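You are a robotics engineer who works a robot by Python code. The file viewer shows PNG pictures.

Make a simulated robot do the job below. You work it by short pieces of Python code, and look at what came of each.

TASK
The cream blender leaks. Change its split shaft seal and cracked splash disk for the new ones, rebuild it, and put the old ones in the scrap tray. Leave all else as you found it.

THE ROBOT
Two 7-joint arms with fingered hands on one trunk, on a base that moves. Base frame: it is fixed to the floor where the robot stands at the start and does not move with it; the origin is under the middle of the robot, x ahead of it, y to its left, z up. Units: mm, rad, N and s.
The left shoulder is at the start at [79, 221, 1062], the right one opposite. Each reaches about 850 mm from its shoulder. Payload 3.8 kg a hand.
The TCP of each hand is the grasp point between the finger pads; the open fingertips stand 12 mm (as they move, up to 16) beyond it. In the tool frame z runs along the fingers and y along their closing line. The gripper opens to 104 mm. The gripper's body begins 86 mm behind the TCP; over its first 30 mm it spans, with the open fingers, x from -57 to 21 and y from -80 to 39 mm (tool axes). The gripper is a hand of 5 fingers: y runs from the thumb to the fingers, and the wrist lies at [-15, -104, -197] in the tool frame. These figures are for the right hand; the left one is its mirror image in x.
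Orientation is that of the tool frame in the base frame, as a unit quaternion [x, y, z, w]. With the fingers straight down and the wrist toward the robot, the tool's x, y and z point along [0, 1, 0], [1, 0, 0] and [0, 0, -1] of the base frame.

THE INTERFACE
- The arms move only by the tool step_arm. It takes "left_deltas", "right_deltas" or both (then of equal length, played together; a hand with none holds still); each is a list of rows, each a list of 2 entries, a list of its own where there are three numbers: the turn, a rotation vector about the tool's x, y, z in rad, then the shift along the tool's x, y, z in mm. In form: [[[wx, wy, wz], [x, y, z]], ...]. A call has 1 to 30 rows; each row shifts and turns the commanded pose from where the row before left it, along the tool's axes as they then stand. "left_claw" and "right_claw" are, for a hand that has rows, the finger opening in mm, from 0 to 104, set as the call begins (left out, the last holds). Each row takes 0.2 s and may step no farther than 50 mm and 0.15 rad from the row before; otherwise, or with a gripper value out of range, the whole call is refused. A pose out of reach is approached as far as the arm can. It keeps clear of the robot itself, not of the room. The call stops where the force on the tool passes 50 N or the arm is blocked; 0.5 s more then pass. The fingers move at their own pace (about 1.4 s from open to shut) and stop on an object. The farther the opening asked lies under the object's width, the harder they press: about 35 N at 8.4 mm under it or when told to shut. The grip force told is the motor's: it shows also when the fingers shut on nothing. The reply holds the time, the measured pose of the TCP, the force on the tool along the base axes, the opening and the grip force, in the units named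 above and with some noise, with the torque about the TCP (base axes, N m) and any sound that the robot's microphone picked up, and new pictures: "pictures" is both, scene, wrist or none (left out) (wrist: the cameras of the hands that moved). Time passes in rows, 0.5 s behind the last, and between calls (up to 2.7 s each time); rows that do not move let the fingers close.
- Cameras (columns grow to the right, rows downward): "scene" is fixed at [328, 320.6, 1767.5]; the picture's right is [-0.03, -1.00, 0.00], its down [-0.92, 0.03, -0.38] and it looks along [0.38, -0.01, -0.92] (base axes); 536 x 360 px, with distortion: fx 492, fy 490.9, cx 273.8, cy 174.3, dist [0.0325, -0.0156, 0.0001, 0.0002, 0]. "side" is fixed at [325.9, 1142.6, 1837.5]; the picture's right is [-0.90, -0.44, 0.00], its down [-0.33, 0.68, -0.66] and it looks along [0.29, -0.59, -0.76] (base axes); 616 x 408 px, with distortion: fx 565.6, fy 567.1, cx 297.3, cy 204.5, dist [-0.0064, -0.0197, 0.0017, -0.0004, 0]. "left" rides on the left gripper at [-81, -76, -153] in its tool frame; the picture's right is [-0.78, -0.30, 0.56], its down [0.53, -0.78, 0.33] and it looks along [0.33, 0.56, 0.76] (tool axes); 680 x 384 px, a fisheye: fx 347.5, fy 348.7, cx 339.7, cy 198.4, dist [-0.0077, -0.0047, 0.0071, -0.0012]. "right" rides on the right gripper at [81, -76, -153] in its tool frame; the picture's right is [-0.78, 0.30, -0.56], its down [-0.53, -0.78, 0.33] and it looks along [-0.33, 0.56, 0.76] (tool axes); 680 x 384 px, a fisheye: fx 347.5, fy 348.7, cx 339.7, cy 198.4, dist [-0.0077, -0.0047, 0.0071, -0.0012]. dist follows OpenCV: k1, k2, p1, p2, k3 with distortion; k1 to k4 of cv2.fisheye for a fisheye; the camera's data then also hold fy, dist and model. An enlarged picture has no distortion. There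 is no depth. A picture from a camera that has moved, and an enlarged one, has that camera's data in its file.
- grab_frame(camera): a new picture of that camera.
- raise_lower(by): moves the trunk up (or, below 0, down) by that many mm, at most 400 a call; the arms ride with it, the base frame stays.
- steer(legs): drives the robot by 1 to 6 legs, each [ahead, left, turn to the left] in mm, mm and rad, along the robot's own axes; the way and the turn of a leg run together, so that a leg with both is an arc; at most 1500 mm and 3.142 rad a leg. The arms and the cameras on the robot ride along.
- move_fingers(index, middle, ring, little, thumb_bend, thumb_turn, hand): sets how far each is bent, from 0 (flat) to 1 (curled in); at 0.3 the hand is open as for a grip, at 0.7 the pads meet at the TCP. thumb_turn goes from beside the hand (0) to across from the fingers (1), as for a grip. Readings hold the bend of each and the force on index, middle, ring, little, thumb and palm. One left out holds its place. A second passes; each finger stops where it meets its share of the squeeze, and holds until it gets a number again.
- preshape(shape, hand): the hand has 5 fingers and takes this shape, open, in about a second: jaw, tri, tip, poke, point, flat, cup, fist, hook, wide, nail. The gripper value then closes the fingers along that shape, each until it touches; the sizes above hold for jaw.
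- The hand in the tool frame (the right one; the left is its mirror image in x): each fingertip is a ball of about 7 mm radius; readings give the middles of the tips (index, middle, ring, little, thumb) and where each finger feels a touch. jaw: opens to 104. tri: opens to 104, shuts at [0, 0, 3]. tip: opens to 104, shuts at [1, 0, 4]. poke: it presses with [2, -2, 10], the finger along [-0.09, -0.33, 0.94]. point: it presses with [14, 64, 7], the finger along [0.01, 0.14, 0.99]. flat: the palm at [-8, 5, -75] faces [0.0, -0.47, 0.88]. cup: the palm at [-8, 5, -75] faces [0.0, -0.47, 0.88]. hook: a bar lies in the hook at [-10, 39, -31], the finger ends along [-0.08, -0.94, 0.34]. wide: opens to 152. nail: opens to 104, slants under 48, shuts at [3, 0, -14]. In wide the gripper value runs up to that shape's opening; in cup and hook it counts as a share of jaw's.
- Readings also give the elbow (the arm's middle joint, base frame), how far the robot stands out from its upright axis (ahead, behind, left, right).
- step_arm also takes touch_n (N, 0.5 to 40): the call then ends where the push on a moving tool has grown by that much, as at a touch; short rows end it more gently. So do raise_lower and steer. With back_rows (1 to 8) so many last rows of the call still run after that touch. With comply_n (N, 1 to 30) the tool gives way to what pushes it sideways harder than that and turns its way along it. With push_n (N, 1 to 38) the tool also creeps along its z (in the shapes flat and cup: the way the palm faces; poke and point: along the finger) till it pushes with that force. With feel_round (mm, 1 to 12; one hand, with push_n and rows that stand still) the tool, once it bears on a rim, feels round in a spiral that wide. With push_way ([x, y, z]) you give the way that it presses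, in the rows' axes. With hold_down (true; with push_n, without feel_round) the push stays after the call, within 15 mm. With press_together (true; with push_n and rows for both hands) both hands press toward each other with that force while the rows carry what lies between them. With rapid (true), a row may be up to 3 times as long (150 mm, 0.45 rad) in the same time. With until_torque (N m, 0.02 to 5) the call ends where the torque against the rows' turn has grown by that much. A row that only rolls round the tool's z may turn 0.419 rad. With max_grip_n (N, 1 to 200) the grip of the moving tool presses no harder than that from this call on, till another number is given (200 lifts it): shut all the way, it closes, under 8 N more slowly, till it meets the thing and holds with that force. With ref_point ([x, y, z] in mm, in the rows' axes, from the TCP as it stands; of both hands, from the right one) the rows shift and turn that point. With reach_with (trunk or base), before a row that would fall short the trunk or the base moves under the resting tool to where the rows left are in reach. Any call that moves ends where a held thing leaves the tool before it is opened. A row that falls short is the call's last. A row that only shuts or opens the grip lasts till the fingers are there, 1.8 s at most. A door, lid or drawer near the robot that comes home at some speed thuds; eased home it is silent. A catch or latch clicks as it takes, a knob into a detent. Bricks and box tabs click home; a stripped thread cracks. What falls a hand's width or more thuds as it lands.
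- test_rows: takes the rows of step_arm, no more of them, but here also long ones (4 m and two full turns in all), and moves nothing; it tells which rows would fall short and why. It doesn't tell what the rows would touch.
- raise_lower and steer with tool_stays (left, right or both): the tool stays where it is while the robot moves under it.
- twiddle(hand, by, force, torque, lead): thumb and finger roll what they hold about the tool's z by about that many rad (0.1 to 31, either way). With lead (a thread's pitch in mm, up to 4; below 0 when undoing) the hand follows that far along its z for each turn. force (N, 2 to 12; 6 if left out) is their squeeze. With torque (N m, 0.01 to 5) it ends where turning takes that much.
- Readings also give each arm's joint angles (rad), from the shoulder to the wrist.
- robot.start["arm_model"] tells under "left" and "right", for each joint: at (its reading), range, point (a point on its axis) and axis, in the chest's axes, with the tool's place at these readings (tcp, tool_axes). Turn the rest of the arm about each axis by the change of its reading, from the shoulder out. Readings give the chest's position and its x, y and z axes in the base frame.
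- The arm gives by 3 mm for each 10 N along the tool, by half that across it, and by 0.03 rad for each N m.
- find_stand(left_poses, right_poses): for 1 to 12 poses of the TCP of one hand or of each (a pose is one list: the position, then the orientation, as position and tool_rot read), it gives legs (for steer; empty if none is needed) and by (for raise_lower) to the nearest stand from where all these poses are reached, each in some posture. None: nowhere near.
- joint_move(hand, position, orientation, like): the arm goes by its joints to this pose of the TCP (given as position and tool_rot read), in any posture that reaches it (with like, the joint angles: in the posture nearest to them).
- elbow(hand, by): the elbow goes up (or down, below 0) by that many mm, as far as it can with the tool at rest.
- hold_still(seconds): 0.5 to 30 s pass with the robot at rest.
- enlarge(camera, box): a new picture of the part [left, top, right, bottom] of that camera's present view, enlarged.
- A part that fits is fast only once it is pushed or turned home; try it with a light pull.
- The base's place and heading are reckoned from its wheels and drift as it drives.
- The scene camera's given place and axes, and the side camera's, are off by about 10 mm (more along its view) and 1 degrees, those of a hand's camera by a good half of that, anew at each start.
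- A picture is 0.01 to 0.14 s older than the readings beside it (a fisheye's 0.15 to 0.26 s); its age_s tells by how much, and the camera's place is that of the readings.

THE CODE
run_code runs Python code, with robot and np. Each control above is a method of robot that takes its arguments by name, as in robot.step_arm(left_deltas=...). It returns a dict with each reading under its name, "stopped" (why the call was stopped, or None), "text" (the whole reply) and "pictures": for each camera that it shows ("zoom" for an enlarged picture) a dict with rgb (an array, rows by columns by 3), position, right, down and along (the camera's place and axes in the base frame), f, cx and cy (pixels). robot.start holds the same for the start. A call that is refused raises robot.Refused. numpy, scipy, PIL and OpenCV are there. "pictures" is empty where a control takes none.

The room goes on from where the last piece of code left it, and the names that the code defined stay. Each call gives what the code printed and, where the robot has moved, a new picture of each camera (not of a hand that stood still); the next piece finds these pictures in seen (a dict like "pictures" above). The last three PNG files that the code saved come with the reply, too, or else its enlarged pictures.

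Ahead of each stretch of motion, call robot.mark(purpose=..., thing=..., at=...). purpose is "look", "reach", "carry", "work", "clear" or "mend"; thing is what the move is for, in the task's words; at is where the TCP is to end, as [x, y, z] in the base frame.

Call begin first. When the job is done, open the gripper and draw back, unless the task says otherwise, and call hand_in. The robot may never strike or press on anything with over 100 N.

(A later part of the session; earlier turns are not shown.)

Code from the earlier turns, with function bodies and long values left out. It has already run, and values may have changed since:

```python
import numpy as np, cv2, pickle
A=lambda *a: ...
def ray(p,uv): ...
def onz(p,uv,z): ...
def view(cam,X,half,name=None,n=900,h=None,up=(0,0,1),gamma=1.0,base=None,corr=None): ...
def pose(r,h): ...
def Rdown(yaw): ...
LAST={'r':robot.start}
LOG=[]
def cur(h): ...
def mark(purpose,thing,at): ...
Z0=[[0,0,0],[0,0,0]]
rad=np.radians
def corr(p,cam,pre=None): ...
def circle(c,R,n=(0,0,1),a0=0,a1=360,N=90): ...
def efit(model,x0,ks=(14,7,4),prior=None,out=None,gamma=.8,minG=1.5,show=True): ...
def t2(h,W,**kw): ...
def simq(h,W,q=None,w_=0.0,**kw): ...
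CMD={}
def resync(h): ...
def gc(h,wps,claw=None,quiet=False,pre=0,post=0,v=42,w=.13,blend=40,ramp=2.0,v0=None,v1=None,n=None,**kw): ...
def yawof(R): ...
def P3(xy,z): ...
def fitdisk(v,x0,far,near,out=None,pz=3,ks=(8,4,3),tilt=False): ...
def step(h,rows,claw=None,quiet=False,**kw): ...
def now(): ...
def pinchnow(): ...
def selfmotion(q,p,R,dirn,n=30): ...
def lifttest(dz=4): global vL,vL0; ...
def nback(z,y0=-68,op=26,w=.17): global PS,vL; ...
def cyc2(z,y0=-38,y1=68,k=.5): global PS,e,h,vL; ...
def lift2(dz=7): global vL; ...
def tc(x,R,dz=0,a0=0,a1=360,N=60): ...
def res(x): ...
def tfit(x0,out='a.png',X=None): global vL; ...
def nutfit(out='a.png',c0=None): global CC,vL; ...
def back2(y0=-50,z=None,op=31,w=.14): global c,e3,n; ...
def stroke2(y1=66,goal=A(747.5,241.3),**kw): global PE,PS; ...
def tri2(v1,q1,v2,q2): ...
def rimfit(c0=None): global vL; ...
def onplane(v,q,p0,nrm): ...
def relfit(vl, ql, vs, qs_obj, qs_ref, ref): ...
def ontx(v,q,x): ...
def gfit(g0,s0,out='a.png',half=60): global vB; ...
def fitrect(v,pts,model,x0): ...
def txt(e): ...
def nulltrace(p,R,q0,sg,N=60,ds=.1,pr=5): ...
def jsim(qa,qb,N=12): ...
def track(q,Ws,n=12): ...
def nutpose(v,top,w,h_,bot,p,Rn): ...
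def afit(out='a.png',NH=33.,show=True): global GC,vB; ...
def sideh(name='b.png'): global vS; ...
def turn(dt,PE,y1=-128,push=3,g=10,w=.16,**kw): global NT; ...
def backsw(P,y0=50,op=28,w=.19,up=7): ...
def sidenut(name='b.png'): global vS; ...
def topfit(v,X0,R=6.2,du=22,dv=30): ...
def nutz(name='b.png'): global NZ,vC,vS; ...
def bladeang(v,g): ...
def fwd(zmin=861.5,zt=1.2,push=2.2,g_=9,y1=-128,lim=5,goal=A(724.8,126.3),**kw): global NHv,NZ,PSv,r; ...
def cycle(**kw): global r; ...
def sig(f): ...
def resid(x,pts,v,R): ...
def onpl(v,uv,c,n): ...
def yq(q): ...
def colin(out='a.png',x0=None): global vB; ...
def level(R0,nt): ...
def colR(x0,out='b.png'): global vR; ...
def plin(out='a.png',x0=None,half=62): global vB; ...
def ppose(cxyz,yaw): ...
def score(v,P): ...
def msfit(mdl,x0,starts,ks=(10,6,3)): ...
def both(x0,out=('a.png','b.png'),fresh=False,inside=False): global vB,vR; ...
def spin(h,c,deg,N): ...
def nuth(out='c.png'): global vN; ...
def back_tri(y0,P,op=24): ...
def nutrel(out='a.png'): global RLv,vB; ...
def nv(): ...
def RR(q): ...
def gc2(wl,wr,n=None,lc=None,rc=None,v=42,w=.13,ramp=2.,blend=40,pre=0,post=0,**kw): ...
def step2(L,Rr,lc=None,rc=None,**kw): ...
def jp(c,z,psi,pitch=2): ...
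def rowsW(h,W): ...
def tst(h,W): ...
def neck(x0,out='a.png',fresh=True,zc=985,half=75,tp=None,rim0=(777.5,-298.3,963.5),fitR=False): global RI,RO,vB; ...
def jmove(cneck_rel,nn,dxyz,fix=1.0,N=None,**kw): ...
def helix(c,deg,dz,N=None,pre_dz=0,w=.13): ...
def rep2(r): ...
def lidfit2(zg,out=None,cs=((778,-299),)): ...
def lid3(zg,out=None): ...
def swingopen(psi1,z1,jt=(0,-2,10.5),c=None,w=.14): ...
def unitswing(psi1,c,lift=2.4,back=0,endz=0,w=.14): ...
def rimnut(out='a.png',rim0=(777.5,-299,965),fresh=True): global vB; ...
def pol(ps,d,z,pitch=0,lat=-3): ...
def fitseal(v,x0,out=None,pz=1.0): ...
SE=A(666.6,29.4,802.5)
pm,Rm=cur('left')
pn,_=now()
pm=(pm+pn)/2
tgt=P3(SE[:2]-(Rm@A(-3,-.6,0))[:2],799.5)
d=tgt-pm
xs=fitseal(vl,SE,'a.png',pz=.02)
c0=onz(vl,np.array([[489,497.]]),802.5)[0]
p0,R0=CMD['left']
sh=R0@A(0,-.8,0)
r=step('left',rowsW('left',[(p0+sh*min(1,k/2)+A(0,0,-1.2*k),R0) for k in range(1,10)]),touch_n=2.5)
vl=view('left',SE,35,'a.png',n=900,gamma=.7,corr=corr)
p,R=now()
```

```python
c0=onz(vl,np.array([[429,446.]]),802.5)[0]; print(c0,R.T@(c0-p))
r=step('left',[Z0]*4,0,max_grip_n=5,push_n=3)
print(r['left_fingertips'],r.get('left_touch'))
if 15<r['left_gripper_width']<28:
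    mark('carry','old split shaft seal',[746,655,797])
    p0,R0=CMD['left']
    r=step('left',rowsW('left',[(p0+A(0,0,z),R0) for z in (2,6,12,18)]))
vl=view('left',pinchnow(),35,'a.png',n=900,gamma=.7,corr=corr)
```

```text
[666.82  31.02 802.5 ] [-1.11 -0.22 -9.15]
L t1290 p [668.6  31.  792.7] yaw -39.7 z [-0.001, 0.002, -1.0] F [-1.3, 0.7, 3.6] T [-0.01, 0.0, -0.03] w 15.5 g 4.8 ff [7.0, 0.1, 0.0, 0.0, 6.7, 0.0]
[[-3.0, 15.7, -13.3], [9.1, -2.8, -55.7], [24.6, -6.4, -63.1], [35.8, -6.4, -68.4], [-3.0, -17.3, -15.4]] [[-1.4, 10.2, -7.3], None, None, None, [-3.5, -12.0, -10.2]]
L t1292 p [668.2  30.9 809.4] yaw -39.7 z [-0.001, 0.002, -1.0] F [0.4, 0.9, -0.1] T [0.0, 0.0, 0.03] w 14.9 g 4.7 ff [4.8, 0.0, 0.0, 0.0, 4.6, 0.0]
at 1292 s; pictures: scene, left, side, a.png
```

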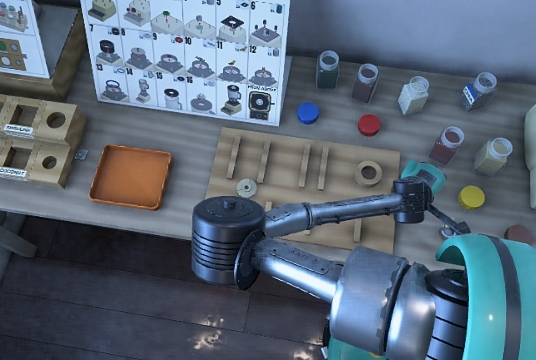

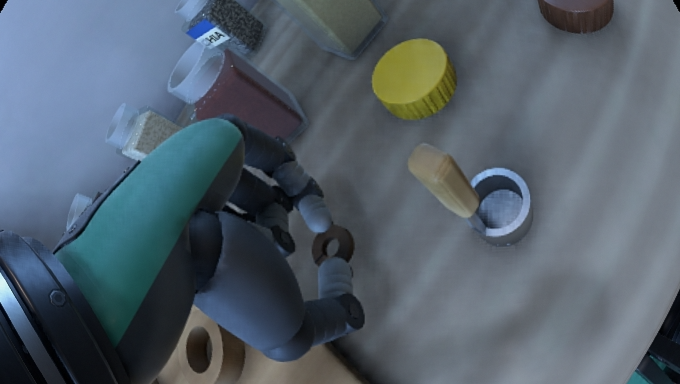

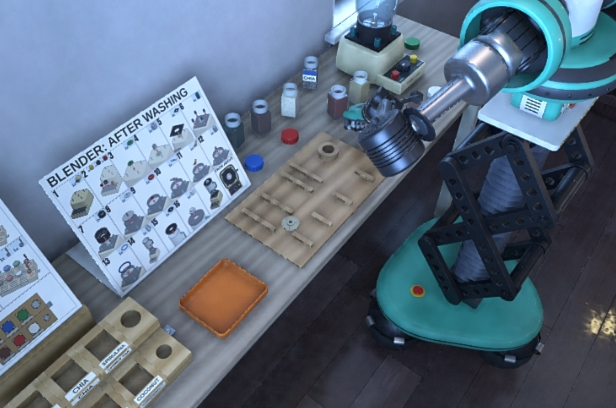

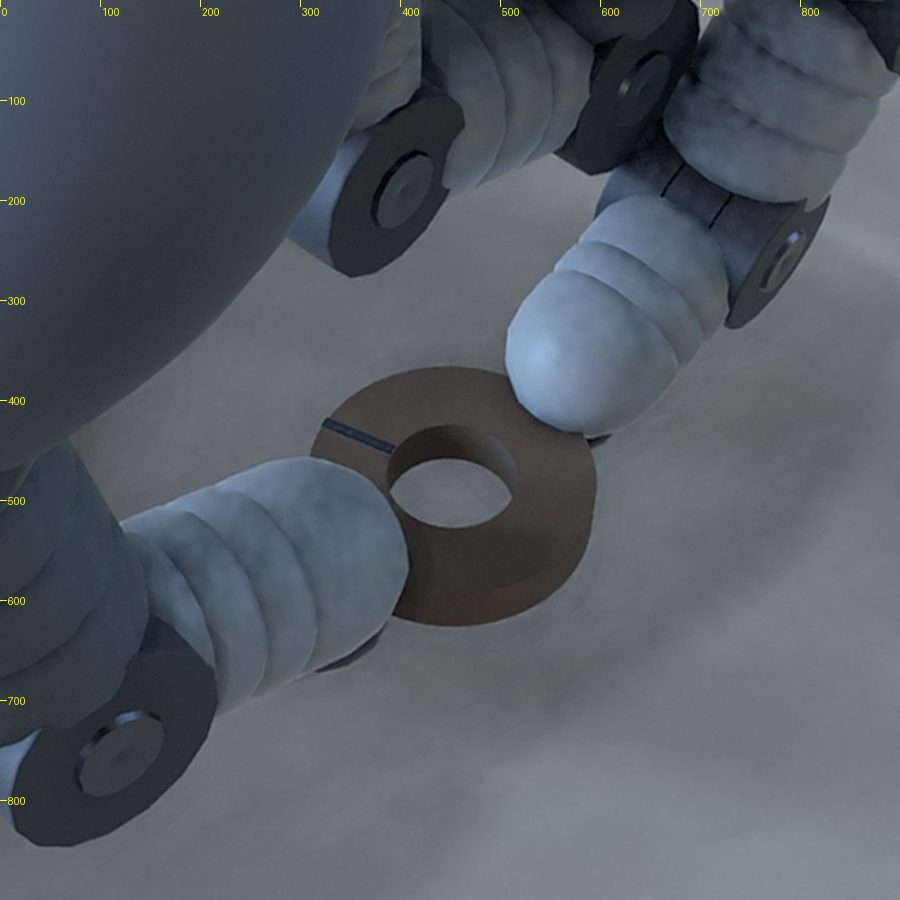

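```python
W=[(A(672,50,834),Rdown(rad(-34))),(A(695,160,840),Rdown(rad(-2))),(A(712,320,840),Rdown(rad(14))),(A(740,615,836),Rdown(rad(25))),(A(746,655,812),Rdown(rad(25)))]
print(t2('left',W,v=24,w=.1,blend=25)); q=simq('left',W,v=24,w=.1,blend=25); print(q[::3],np.abs(np.diff(q[:,:7],axis=0)).max(0),q[-1])
```

```text
(30, 'every row is in reach')
[[ 0.57  1.24 -1.34  2.2   0.25 -0.72  0.98  0.  ]
 [ 0.56  1.36 -1.3   2.29  0.24 -0.76  1.12  0.  ]
 [ 0.51  1.47 -1.27  2.31  0.16 -0.85  1.44  0.  ]
 [ 0.48  1.59 -1.26  2.29  0.15 -0.86  1.66  0.  ]
 [ 0.47  1.72 -1.29  2.22  0.15 -0.73  1.78  0.  ]
 [ 0.47  1.81 -1.32  2.1   0.17 -0.6   1.87  0.  ]
 [ 0.47  1.85 -1.36  1.94  0.17 -0.41  1.9   0.  ]
 [ 0.45  1.84 -1.37  1.73  0.2  -0.24  1.91  0.  ]
 [ 0.32  1.79 -1.3   1.47  0.28 -0.05  1.88  0.  ]
 [-0.12  1.69 -0.93  1.13  0.2   0.15  2.04  0.  ]
 [-0.08  1.42 -0.66  0.73 -0.51  0.37  2.41  0.  ]] [0.18 0.13 0.21 0.17 0.32 0.09 0.22] [-0.08  1.42 -0.66  0.73 -0.51  0.37  2.41  0.  ]
at 1292 s; pictures: scene, side
```

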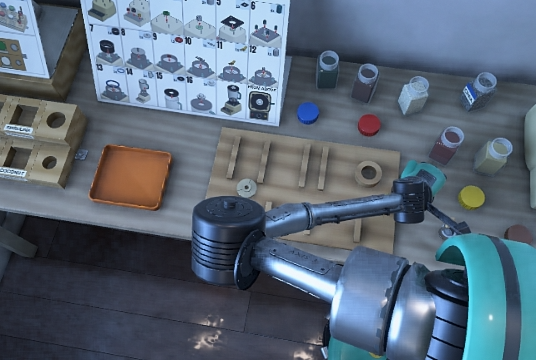

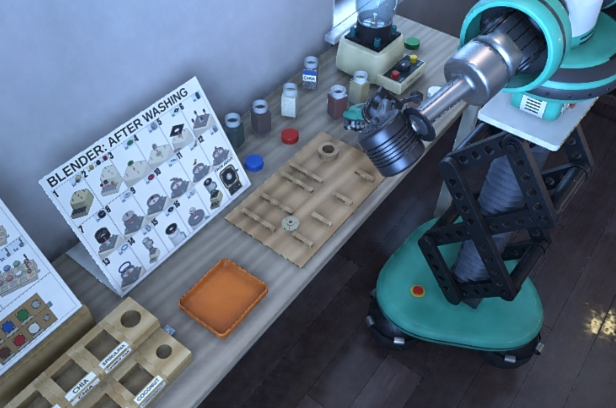

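```python
for yaw,spot in ((25,(722,640)),(45,(722,640)),(60,(722,640)),(45,(730,615)),(25,(715,610))):
    W=[(A(672,50,834),Rdown(rad(-34))),(A(695,160,840),Rdown(rad(-2))),(A(706,320,840),Rdown(rad(14))),(A(spot[0]-3,spot[1]-35,836),Rdown(rad(yaw))),(A(*spot,800),Rdown(rad(yaw)))]
    q=simq('left',W,v=24,w=.1,blend=25); print(yaw,spot,t2('left',W,v=24,w=.1,blend=25),np.abs(np.diff(q[:,:7],axis=0)).max(0),q[-1])
print([ (i,LOG[i]['left_position'],round(yawof(pose(LOG[i],'left')[1])),LOG[i]['left_joint angles']) for i in range(len(LOG)) if LOG[i]['left_position'][1]>440][:6])
```

```text
25 (722, 640) (30, 'every row is in reach') [0.06 0.08 0.07 0.15 0.07 0.07 0.11] [ 0.54  1.54 -1.6   0.91  0.26  0.25  1.92  0.  ]
45 (722, 640) (30, 'every row is in reach') [0.1  0.07 0.09 0.13 0.26 0.05 0.3 ] [ 0.03  1.58 -1.03  1.06  1.38 -0.14  1.04  0.  ]
60 (722, 640) (30, 'every row is in reach') [0.02 0.07 0.02 0.13 0.11 0.05 0.11] [ 0.35  1.57 -1.27  1.1   1.06 -0.37  1.53  0.  ]
45 (730, 615) (29, 'every row is in reach') [0.04 0.06 0.04 0.12 0.11 0.05 0.13] [ 0.22  1.61 -1.19  1.17  0.99 -0.2   1.44  0.  ]
25 (715, 610) (29, 'every row is in reach') [0.17 0.07 0.19 0.13 0.13 0.06 0.13] [ 0.92  1.63 -1.95  1.12  0.29  0.12  1.85  0.  ]
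[]
at 1292 s; pictures: scene, side
```

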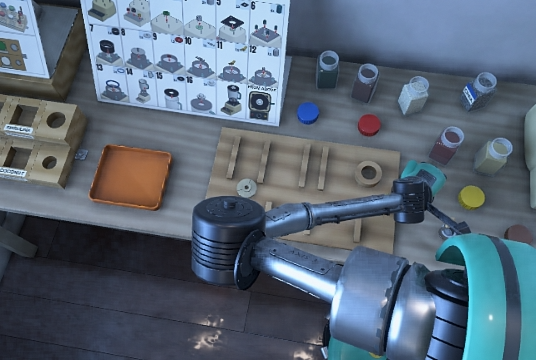

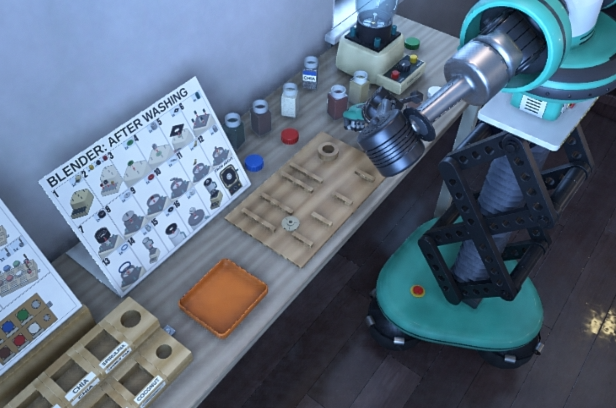

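```python
W=[(A(672,50,834),Rdown(rad(-34))),(A(695,160,840),Rdown(rad(0))),(A(706,320,840),Rdown(rad(22))),(A(728,615,836),Rdown(rad(60))),(A(731,653,807),Rdown(rad(62)))]
q=simq('left',W,v=24,w=.1,blend=25); print(t2('left',W,v=24,w=.1,blend=25),np.abs(np.diff(q[:,:7],axis=0)).max(0),q[-1])
mark('carry','old split shaft seal',[731,653,797])
r=gc('left',W,v=24.5,w=.1,blend=25); print(r['left_joint angles'],r['left_elbow'])
vl=view('left',pinchnow(),80,'a.png',n=900,gamma=.7,corr=corr)
vd=view('side',A(738,640,810),90,'b.png',n=900,gamma=.7,corr=corr)
```

```text
(31, 'every row is in reach') [0.02 0.07 0.02 0.13 0.11 0.04 0.12] [ 0.37  1.53 -1.24  1.02  1.18 -0.41  1.39  0.  ]
L t1298 p [731.3 651.1 807.7] yaw 61.9 z [0.001, -0.002, -1.0] F [-0.1, 0.5, 0.1] T [-0.02, 0.01, 0.04] w 15.1 g 5.3 ff [5.3, 0.0, 0.0, 0.0, 5.0, 0.0]
[0.325, 1.532, -1.192, 1.014, 1.185, -0.401, 1.379] [464.0, 422.3, 1217.8]
at 1298 s; pictures: scene, left, side, a.png, b.png
```

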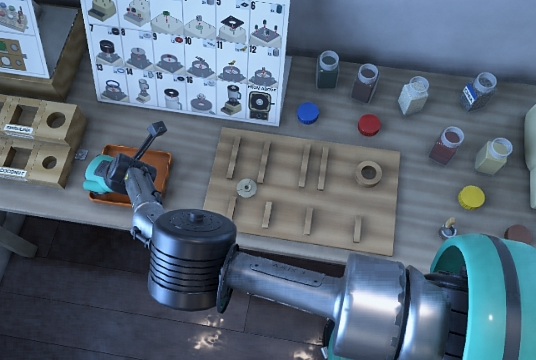

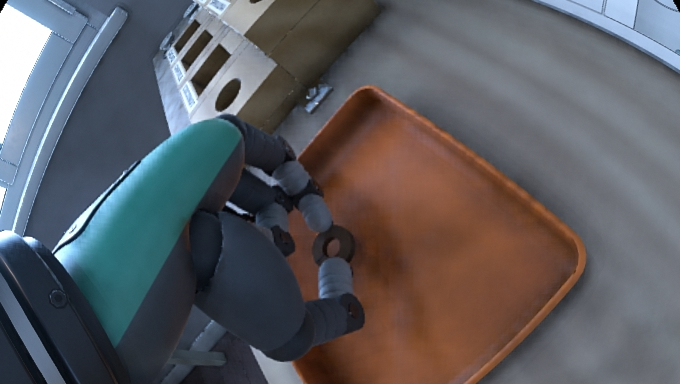

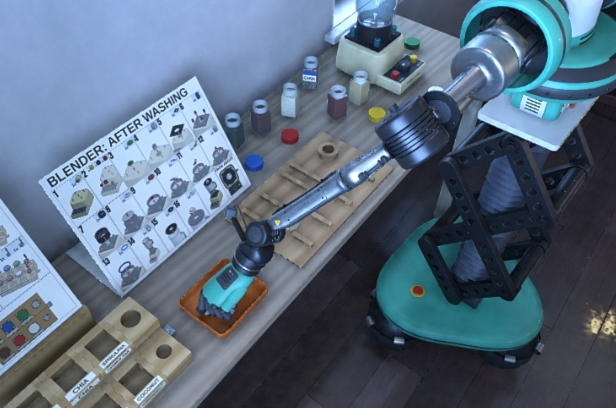

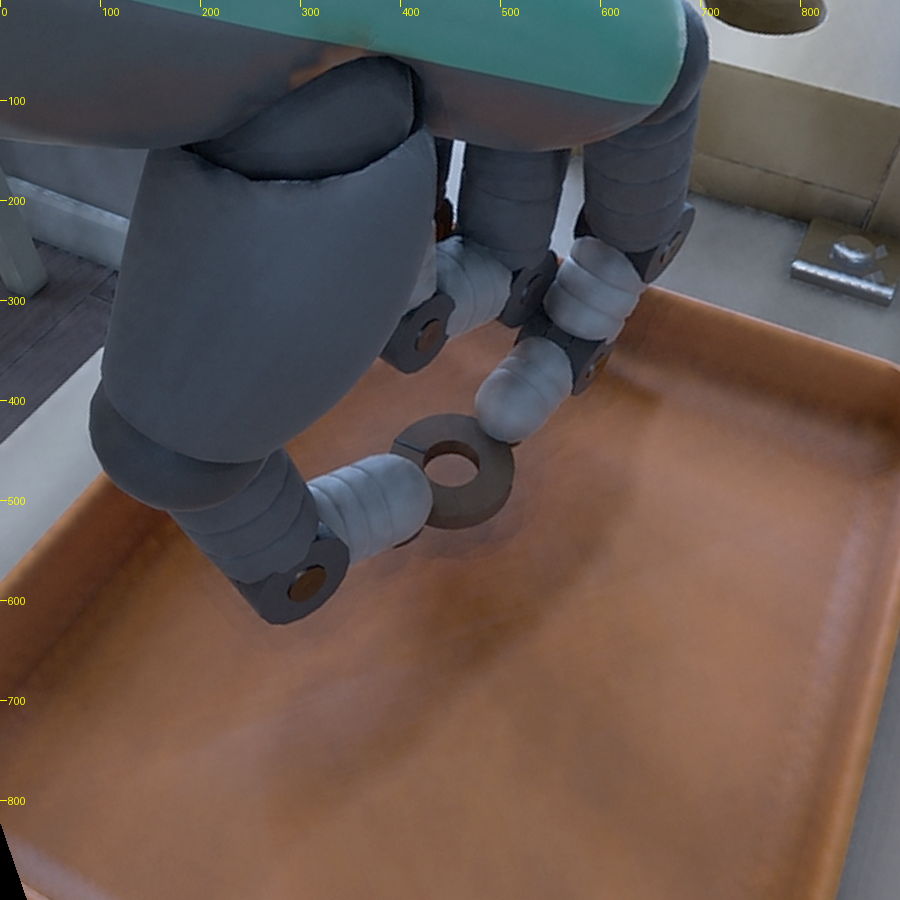

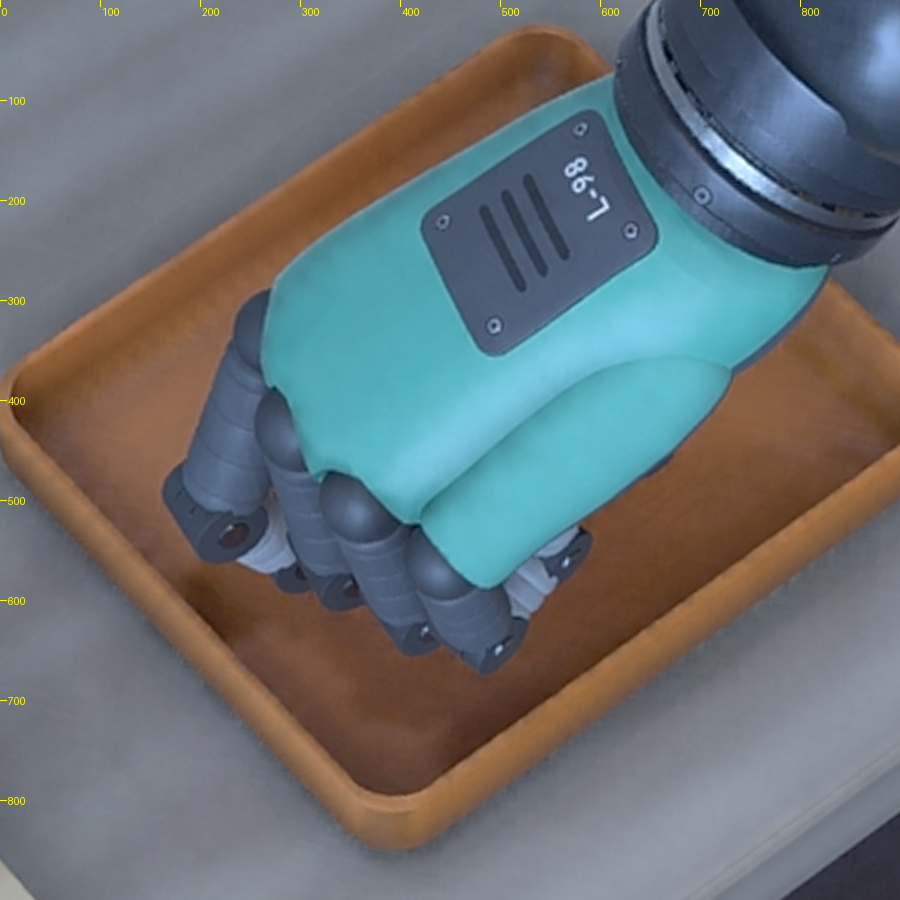

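```python
p0,R0=CMD['left']
r=step('left',rowsW('left',[(p0+A(0,0,-z),R0) for z in (2,4,6,7.5,9,10.2,11.4,12.6,13.8,15)]),touch_n=2.2)
vl=view('left',pinchnow(),40,'a.png',n=800,gamma=.7,corr=corr)
for i,x in enumerate(LOG):
    if x['left_shape']=='nail' and 5<x['left_gripper_width']<14.5 and x['left_gripper_force']>2:
        print(i,x['time_s'],x['left_position'],round(yawof(pose(x,'left')[1])),x['left_gripper_width'],x['left_gripper_force'],x['left_finger forces'][0],x['left_finger forces'][4],x.get('left_touch'),x['left_wrist_force'][2],(x['stopped'] or '')[:40])
```

```text
L t1300 p [731.3 652.3 799.4] yaw 61.9 z [0.001, -0.002, -1.0] F [-0.5, 0.0, 0.4] T [-0.06, 0.02, -0.02] w 15.8 g 5.2 ff [5.5, 0.1, 0.0, 0.0, 5.6, 0.0]
   stopped: stopped in row 8 (left hand): the force on the tool changed by as much as was asked; the commanded pose now lies on the row's line, as far along as the tool got []
109 326.7 [779.3, -297.7, 903.2] -39 13.8 5.2 6.3 3.8 [[-1.0, 9.0, -8.6], None, None, None, [-0.8, -8.6, -7.7]] 4.3 
110 328.4 [777.9, -296.4, 931.4] -39 13.6 4.7 3.1 2.9 [[-0.9, 7.9, -8.7], None, None, None, [-0.5, -7.8, -7.7]] 0.0 
111 333.6 [703.8, 391.5, 826.6] -8 13.3 5.3 2.7 2.6 [[-1.5, 7.6, -7.9], None, None, None, [-1.4, -8.0, -7.7]] 0.1 
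112 335.9 [708.3, 388.4, 810.2] 18 12.3 4.8 3.6 3.4 [[-3.4, 8.8, -7.9], None, None, None, [-1.9, -8.2, -8.3]] -0.4 
113 337.5 [706.2, 388.7, 806.5] 18 13.0 3.6 2.5 2.2 [[-1.8, 8.0, -8.9], None, None, None, [-1.6, -7.9, -8.1]] -0.4 stopped in row 6 (left hand): the force 
117 346.3 [664.9, 417.1, 816.1] -11 11.3 4.8 6.6 6.3 [[-5.3, 7.2, -8.2], None, None, None, [-4.6, -11.6, -8.9]] 3.1 
118 347.8 [665.1, 416.9, 846.8] -11 10.5 5.4 4.9 5.0 [[-6.0, 5.9, -8.0], None, None, None, [-5.5, -11.8, -8.6]] 0.3
at 1300 s; pictures: scene, left, side, a.png
```

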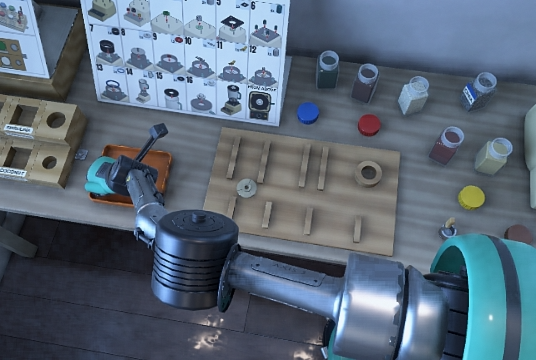

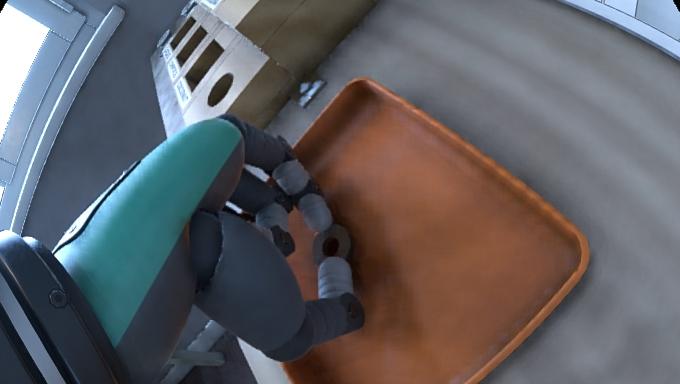

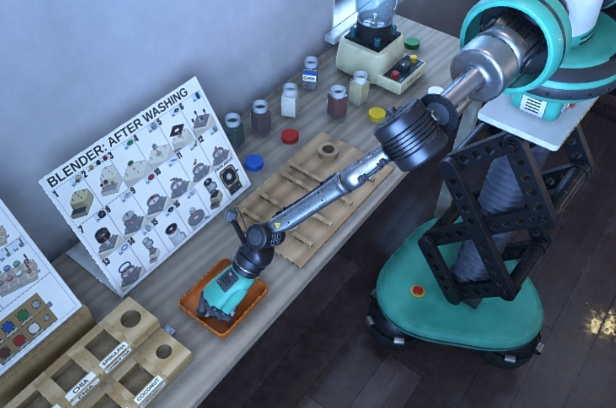

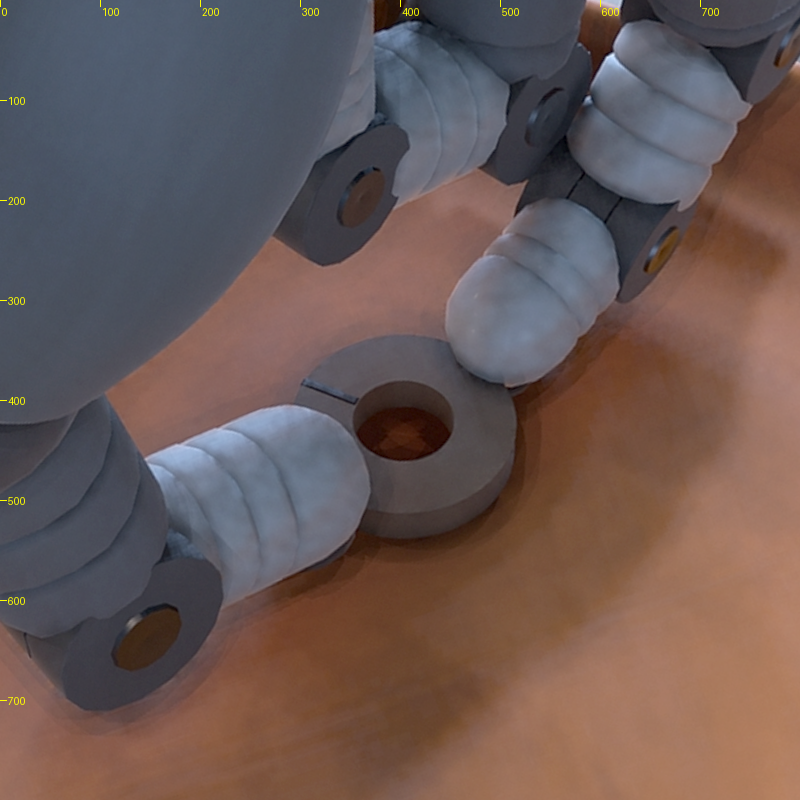

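```python
vs=view('scene',A(705,388,813),50,'a.png',n=800,gamma=.8,corr=corr)
vd=view('side',A(705,388,813),50,'b.png',n=800,gamma=.8,corr=corr)
for i in range(105,116):
    x=LOG[i]; print(i,x['time_s'],x['left_position'],round(yawof(pose(x,'left')[1])),x['left_gripper_width'],x['left_gripper_force'],x['left_wrist_force'],(x['stopped'] or '')[:40])
```

```text
105 318.1 [777.1, -297.5, 957.4] -39 101.8 0.0 [0.0, -0.4, 0.5] 
106 321.9 [778.0, -297.8, 922.0] -39 26.1 0.0 [-0.2, -0.2, 0.1] 
107 324.3 [778.5, -297.6, 904.5] -39 26.1 0.0 [0.9, -0.3, 1.9] stopped in row 10 (left hand): the force
108 325.4 [779.2, -296.6, 903.4] -39 15.6 8.8 [-0.2, -0.4, 0.5] stopped in row 1 (left hand): the held t
109 326.7 [779.3, -297.7, 903.2] -39 13.8 5.2 [-0.8, 1.2, 4.3] 
110 328.4 [777.9, -296.4, 931.4] -39 13.6 4.7 [-0.2, -0.8, 0.0] 
111 333.6 [703.8, 391.5, 826.6] -8 13.3 5.3 [-0.5, 1.0, 0.1] 
112 335.9 [708.3, 388.4, 810.2] 18 12.3 4.8 [-0.7, 0.6, -0.4] 
113 337.5 [706.2, 388.7, 806.5] 18 13.0 3.6 [0.9, 1.2, -0.4] stopped in row 6 (left hand): the force 
114 338.9 [706.8, 387.5, 807.8] 18 25.3 0.0 [-0.3, 0.7, -1.0] 
115 341.8 [666.2, 414.0, 825.5] -11 25.3 0.1 [-0.1, 0.0, -0.2]
at 1300 s; pictures: a.png, b.png
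```

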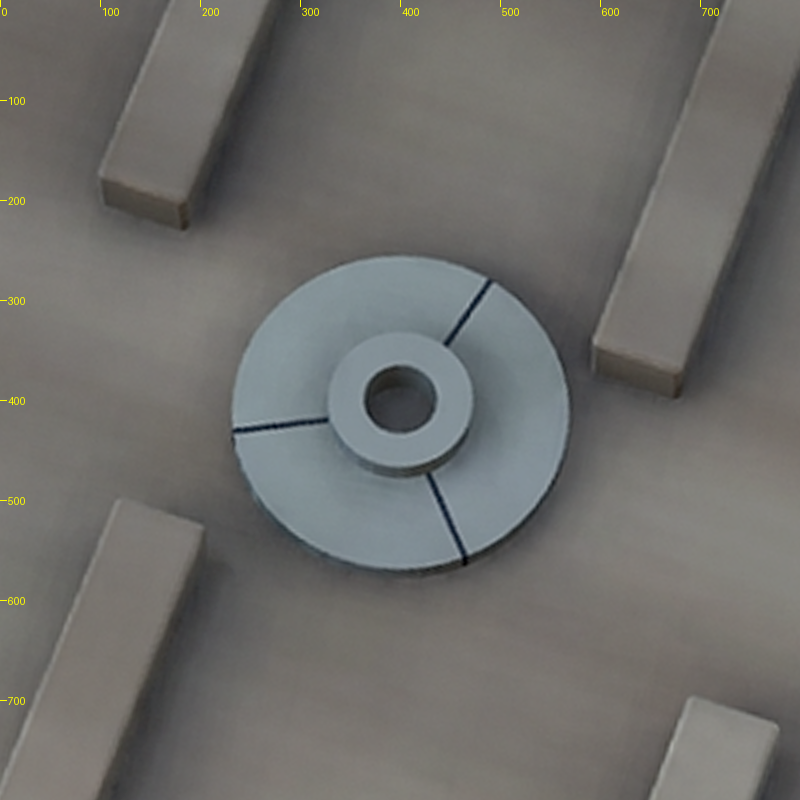

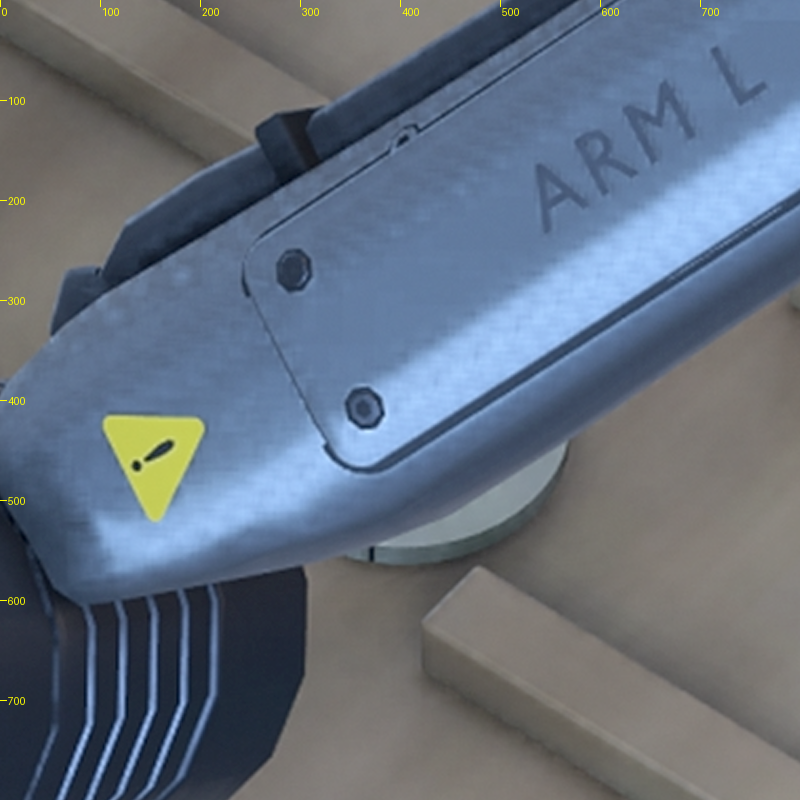

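```python
DH=onz(vs,np.array([[400,399.]]),815.4)[0]+A(2.5,-1,0); print(DH)
Rk=Rdown(rad(16)); pD=P3(DH[:2]-(Rk@A(-2,-.4,0))[:2],815.5)
p0,R0=CMD['left']
mark('clear','old split shaft seal',P3(p0,835))
r=step('left',[Z0]*2+rowsW('left',[(p0+A(0,0,4),R0),(p0+A(0,0,14),R0)]),27)
mark('reach','old cracked splash disk',P3(pD,805))
W=[(A(728,630,840),Rdown(rad(60))),(A(710,420,842),Rdown(rad(20))),(P3(pD,828),Rk),(pD,Rk)]
r=gc('left',W,v=38,w=.13,blend=18,post=1); print(r['left_joint angles'],CMD['left'][0])
vl=view('left',DH,40,'a.png',n=1000,gamma=.8,corr=corr)
vt=view('scene',A(738,633,805),110,'b.png',n=800,gamma=.8,corr=corr)
```

```text
[706.64 386.8  815.4 ]
L t1302 p [732.2 651.7 812.5] yaw 61.9 z [0.001, -0.002, -1.0] F [0.4, 0.4, 0.3] T [0.01, -0.03, -0.01] w 26.8 g 0.0 ff [0.0, 0.1, 0.0, 0.0, 0.0, 0.1]
L t1305 p [704.9 387.3 814. ] yaw 16.0 z [0.001, 0.002, -1.0] F [-0.5, -0.6, 0.9] T [0.03, 0.01, 0.0] w 26.8 g 0.0 ff [0.0, 0.1, 0.0, 0.1, 0.0, 0.1]
[0.518, 1.796, -1.464, 1.932, 0.005, -0.443, 2.021] [706.47 388.83 815.5 ]
at 1305 s; pictures: scene, left, side, a.png, b.png
```

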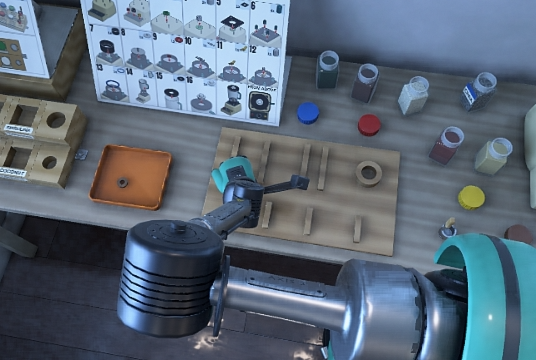

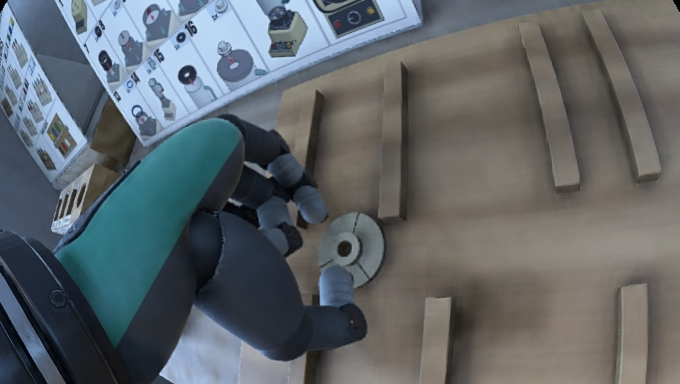

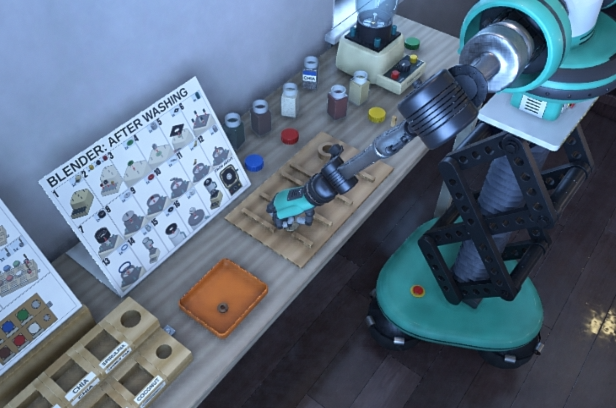

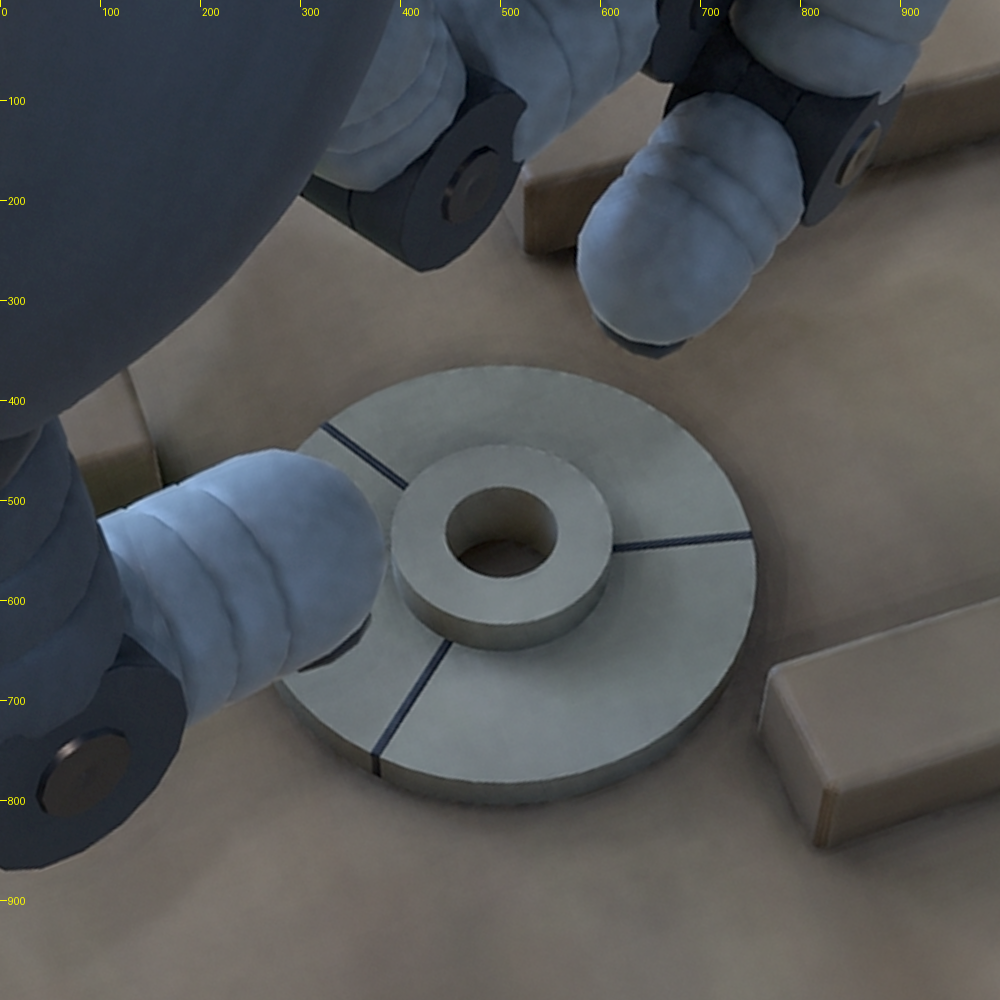

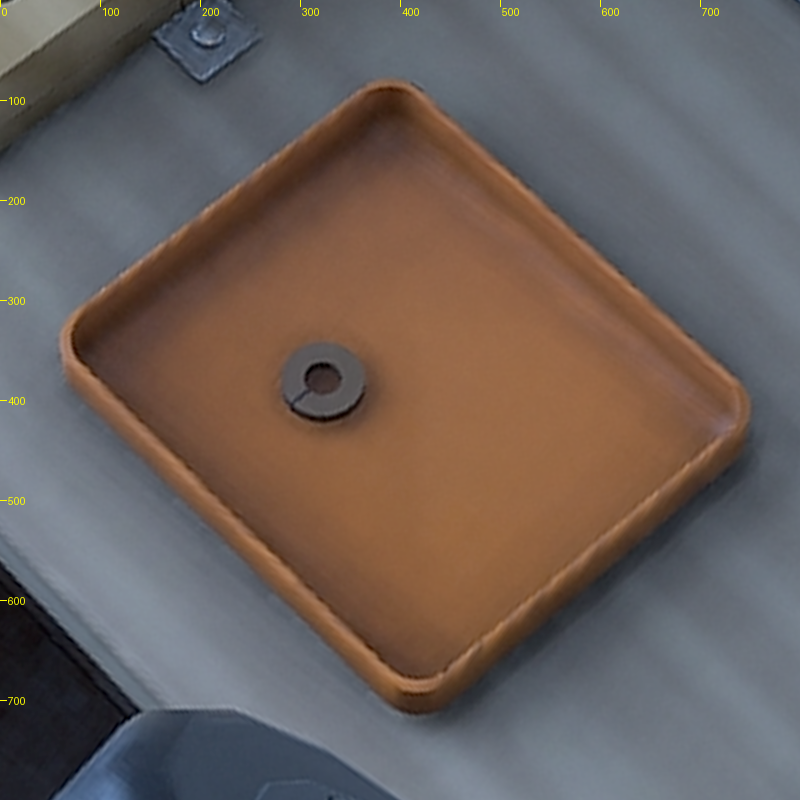

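```python
aL=np.degrees(np.arctan2(DH[1]-vl['position'][1],DH[0]-vl['position'][0]))
c0=onz(vl,np.array([[502,532.]]),815.4)[0]-A(0,0,4.4)
xd=fitdisk(vl,c0,[(aL-130,aL+45)],[(aL+115,aL+250)],out='a.png',pz=100)
p,R=now(); print(c0,xd,p,R.T@(xd[:3]-p),R.T@(c0-p),cur('left')[0],LAST['r']['left_fingertips'])
```

```text
fit [706.04 385.74 808.31  -0.    -0.  ] n 160 med 0.53 inl 0.81
[705.17 383.95 811.  ] [706.04 385.74 808.31  -0.    -0.  ] [704.38 389.63 813.62] [-4.2   0.52  5.31] [-5.68 -0.81  2.62] [704.9 387.3 814. ] [[-2.2, 21.4, -13.3], [8.7, -4.6, -48.3], [25.1, -7.0, -54.5], [37.0, -9.2, -61.0], [-1.6, -21.4, -14.7]]
at 1305 s; pictures: a.png
```

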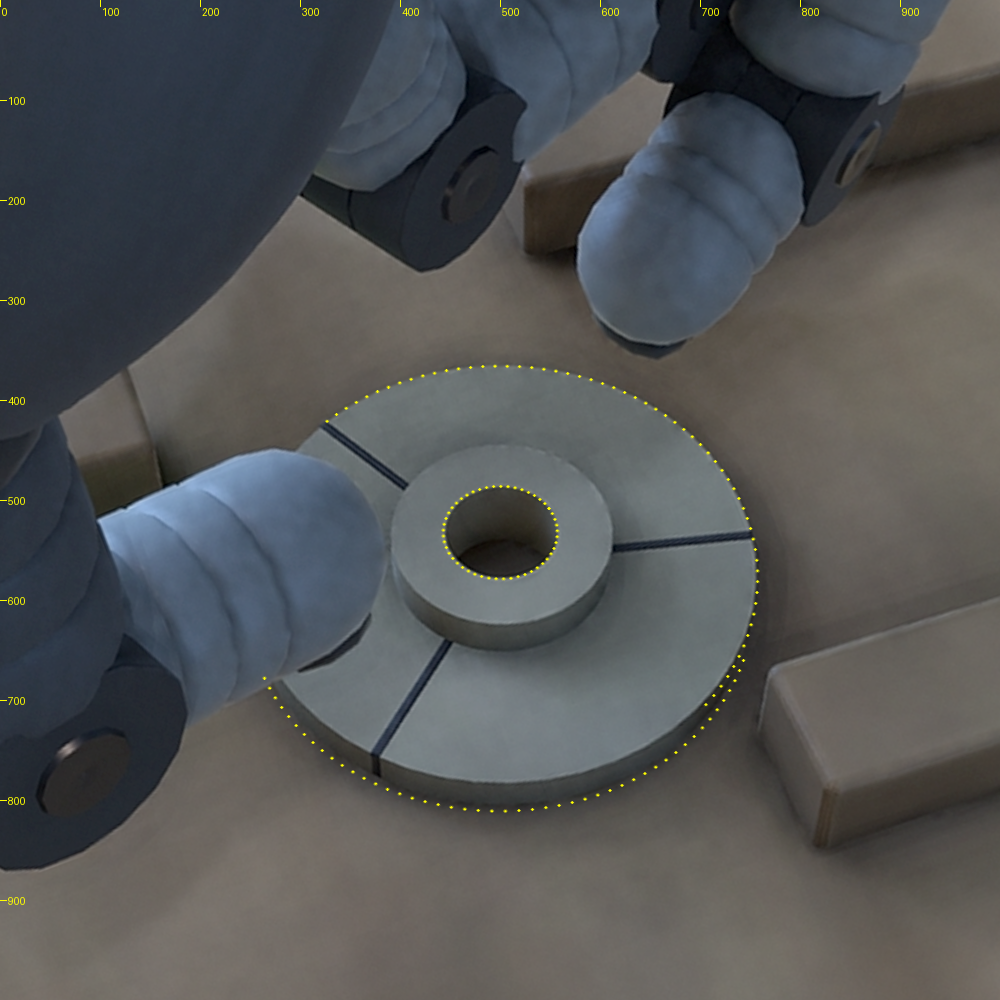

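```python
p0,R0=CMD['left']; d=R0@A(-2.8,0,0)
r=step('left',rowsW('left',[(p0+d*.5+A(0,0,-1),R0),(p0+d+A(0,0,-3),R0),(p0+d+A(0,0,-5.5),R0)])+[Z0])
vl=view('left',DH,40,n=1000,gamma=.8,corr=corr)
def fitdisk2(v,x0,out=None):
    aL=np.degrees(np.arctan2(x0[1]-v['position'][1],x0[0]-v['position'][0]))
    m=lambda x:[(v,circle(x[:3]+A(0,0,4.4),4.5,N=50)),(v,circle(x[:3],21.1,a0=aL-150,a1=aL-75,N=40)),(v,circle(x[:3],21.1,a0=aL-15,a1=aL+45,N=30)),(v,circle(x[:3],21.1,a0=aL+150,a1=aL+210,N=30))]
    return efit(m,A(x0[:3]),ks=(12,6,3),out=out)
xd2=fitdisk2(vl,xd[:3],'a.png'); p,R=now(); print(xd2,p,R.T@(xd2[:3]-p))
```

```text
L t1306 p [706.9 384.3 808.1] yaw 16.0 z [0.002, -0.001, -1.0] F [0.6, 0.5, -0.1] T [0.01, -0.03, -0.02] w 26.8 g 0.1 ff [0.0, 0.0, 0.0, 0.0, 0.0, 0.1]
fit [705.19 383.79 811.71] n 81 med 0.68 inl 0.78
[705.19 383.79 811.71] [705.1  384.86 808.57] [-1.07 -0.2  -3.13]
at 1306 s; pictures: scene, left, side, a.png
```

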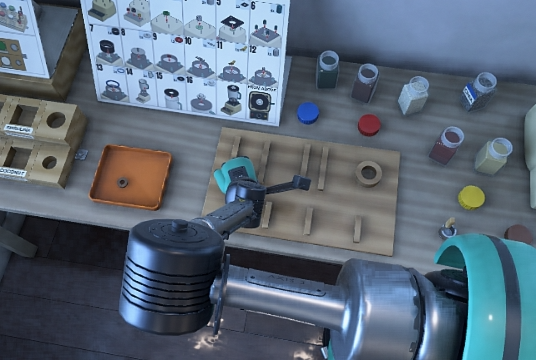

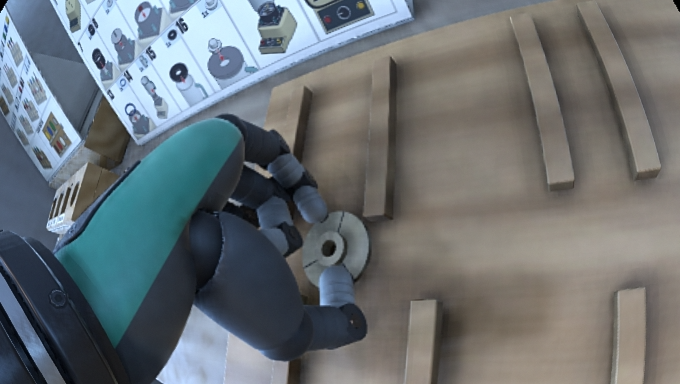

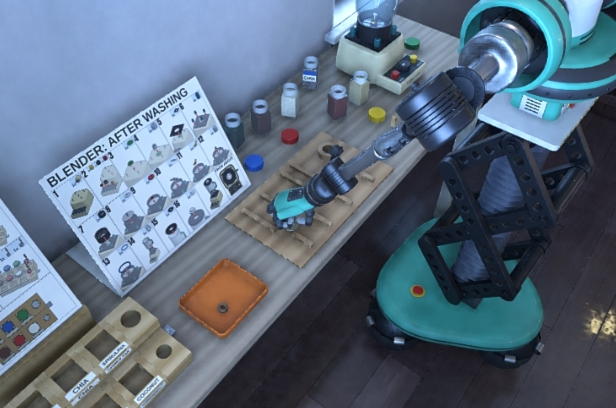

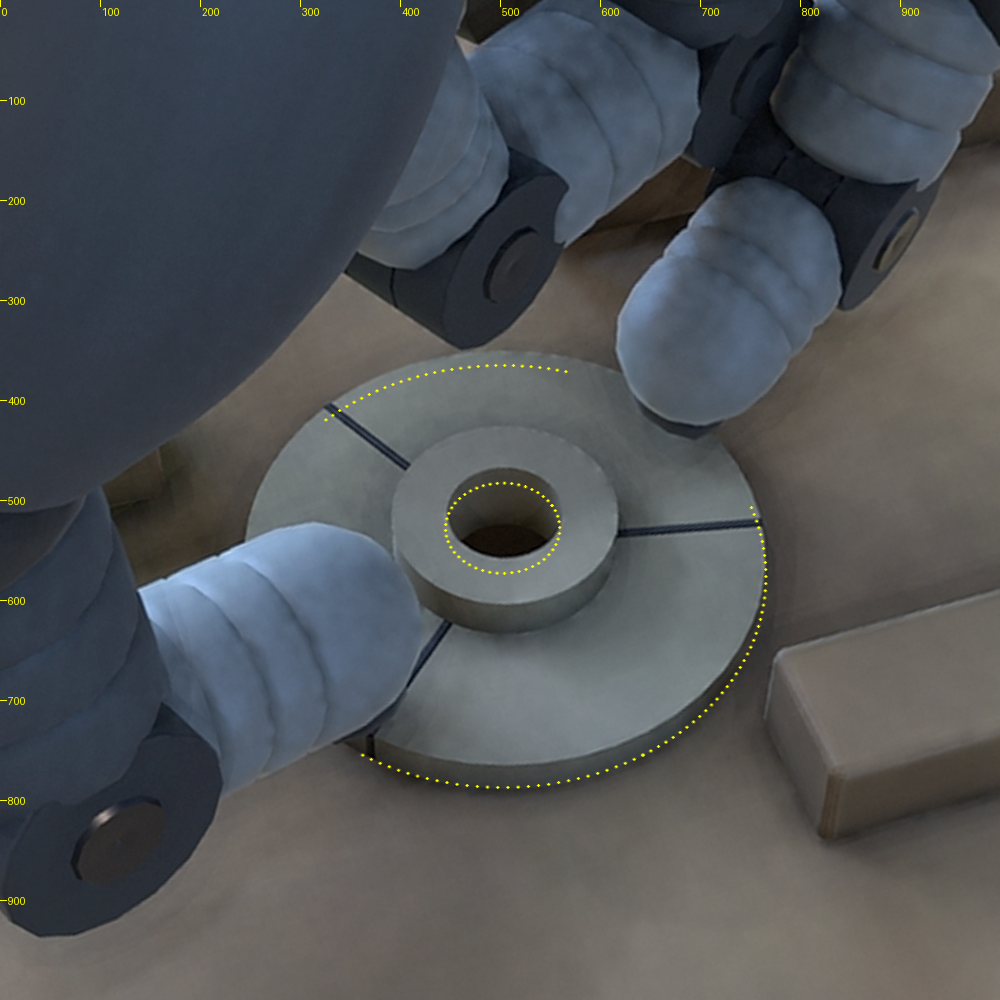

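```python
for z in (812.5,815.4):
    c0=onz(vl,np.array([[504,511.]]),z)[0]-A(0,0,4.4); print(z,R.T@(c0-p))
def fitdisk2(v,x0,out=None):
    aL=np.degrees(np.arctan2(x0[1]-v['position'][1],x0[0]-v['position'][0]))
    m=lambda x:[(v,circle(x[:3]+A(0,0,x[3]),4.5,N=50)),(v,circle(x[:3]+A(0,0,x[3]),9.0,a0=aL+150,a1=aL+310,N=40)),(v,circle(x[:3],21.1,a0=aL-170,a1=aL-75,N=50)),(v,circle(x[:3],21.1,a0=aL-15,a1=aL+80,N=50))]
    return efit(m,np.r_[x0[:3],4.2],ks=(6,4,3),out=out)
xd2=fitdisk2(vl,c0+ray(vl,np.array([[504,511.]]))[0]*1.5,'a.png'); print(xd2,p,R.T@(xd2[:3]-p))
```

```text
812.5 [1.96 3.07 0.48]
815.4 [ 0.35  1.44 -2.42]
fit [706.49 385.74 811.05   3.99] n 190 med 0.28 inl 0.98
[706.49 385.74 811.05   3.99] [705.1  384.86 808.57] [ 0.45  1.59 -2.47]
at 1306 s; pictures: a.png
```

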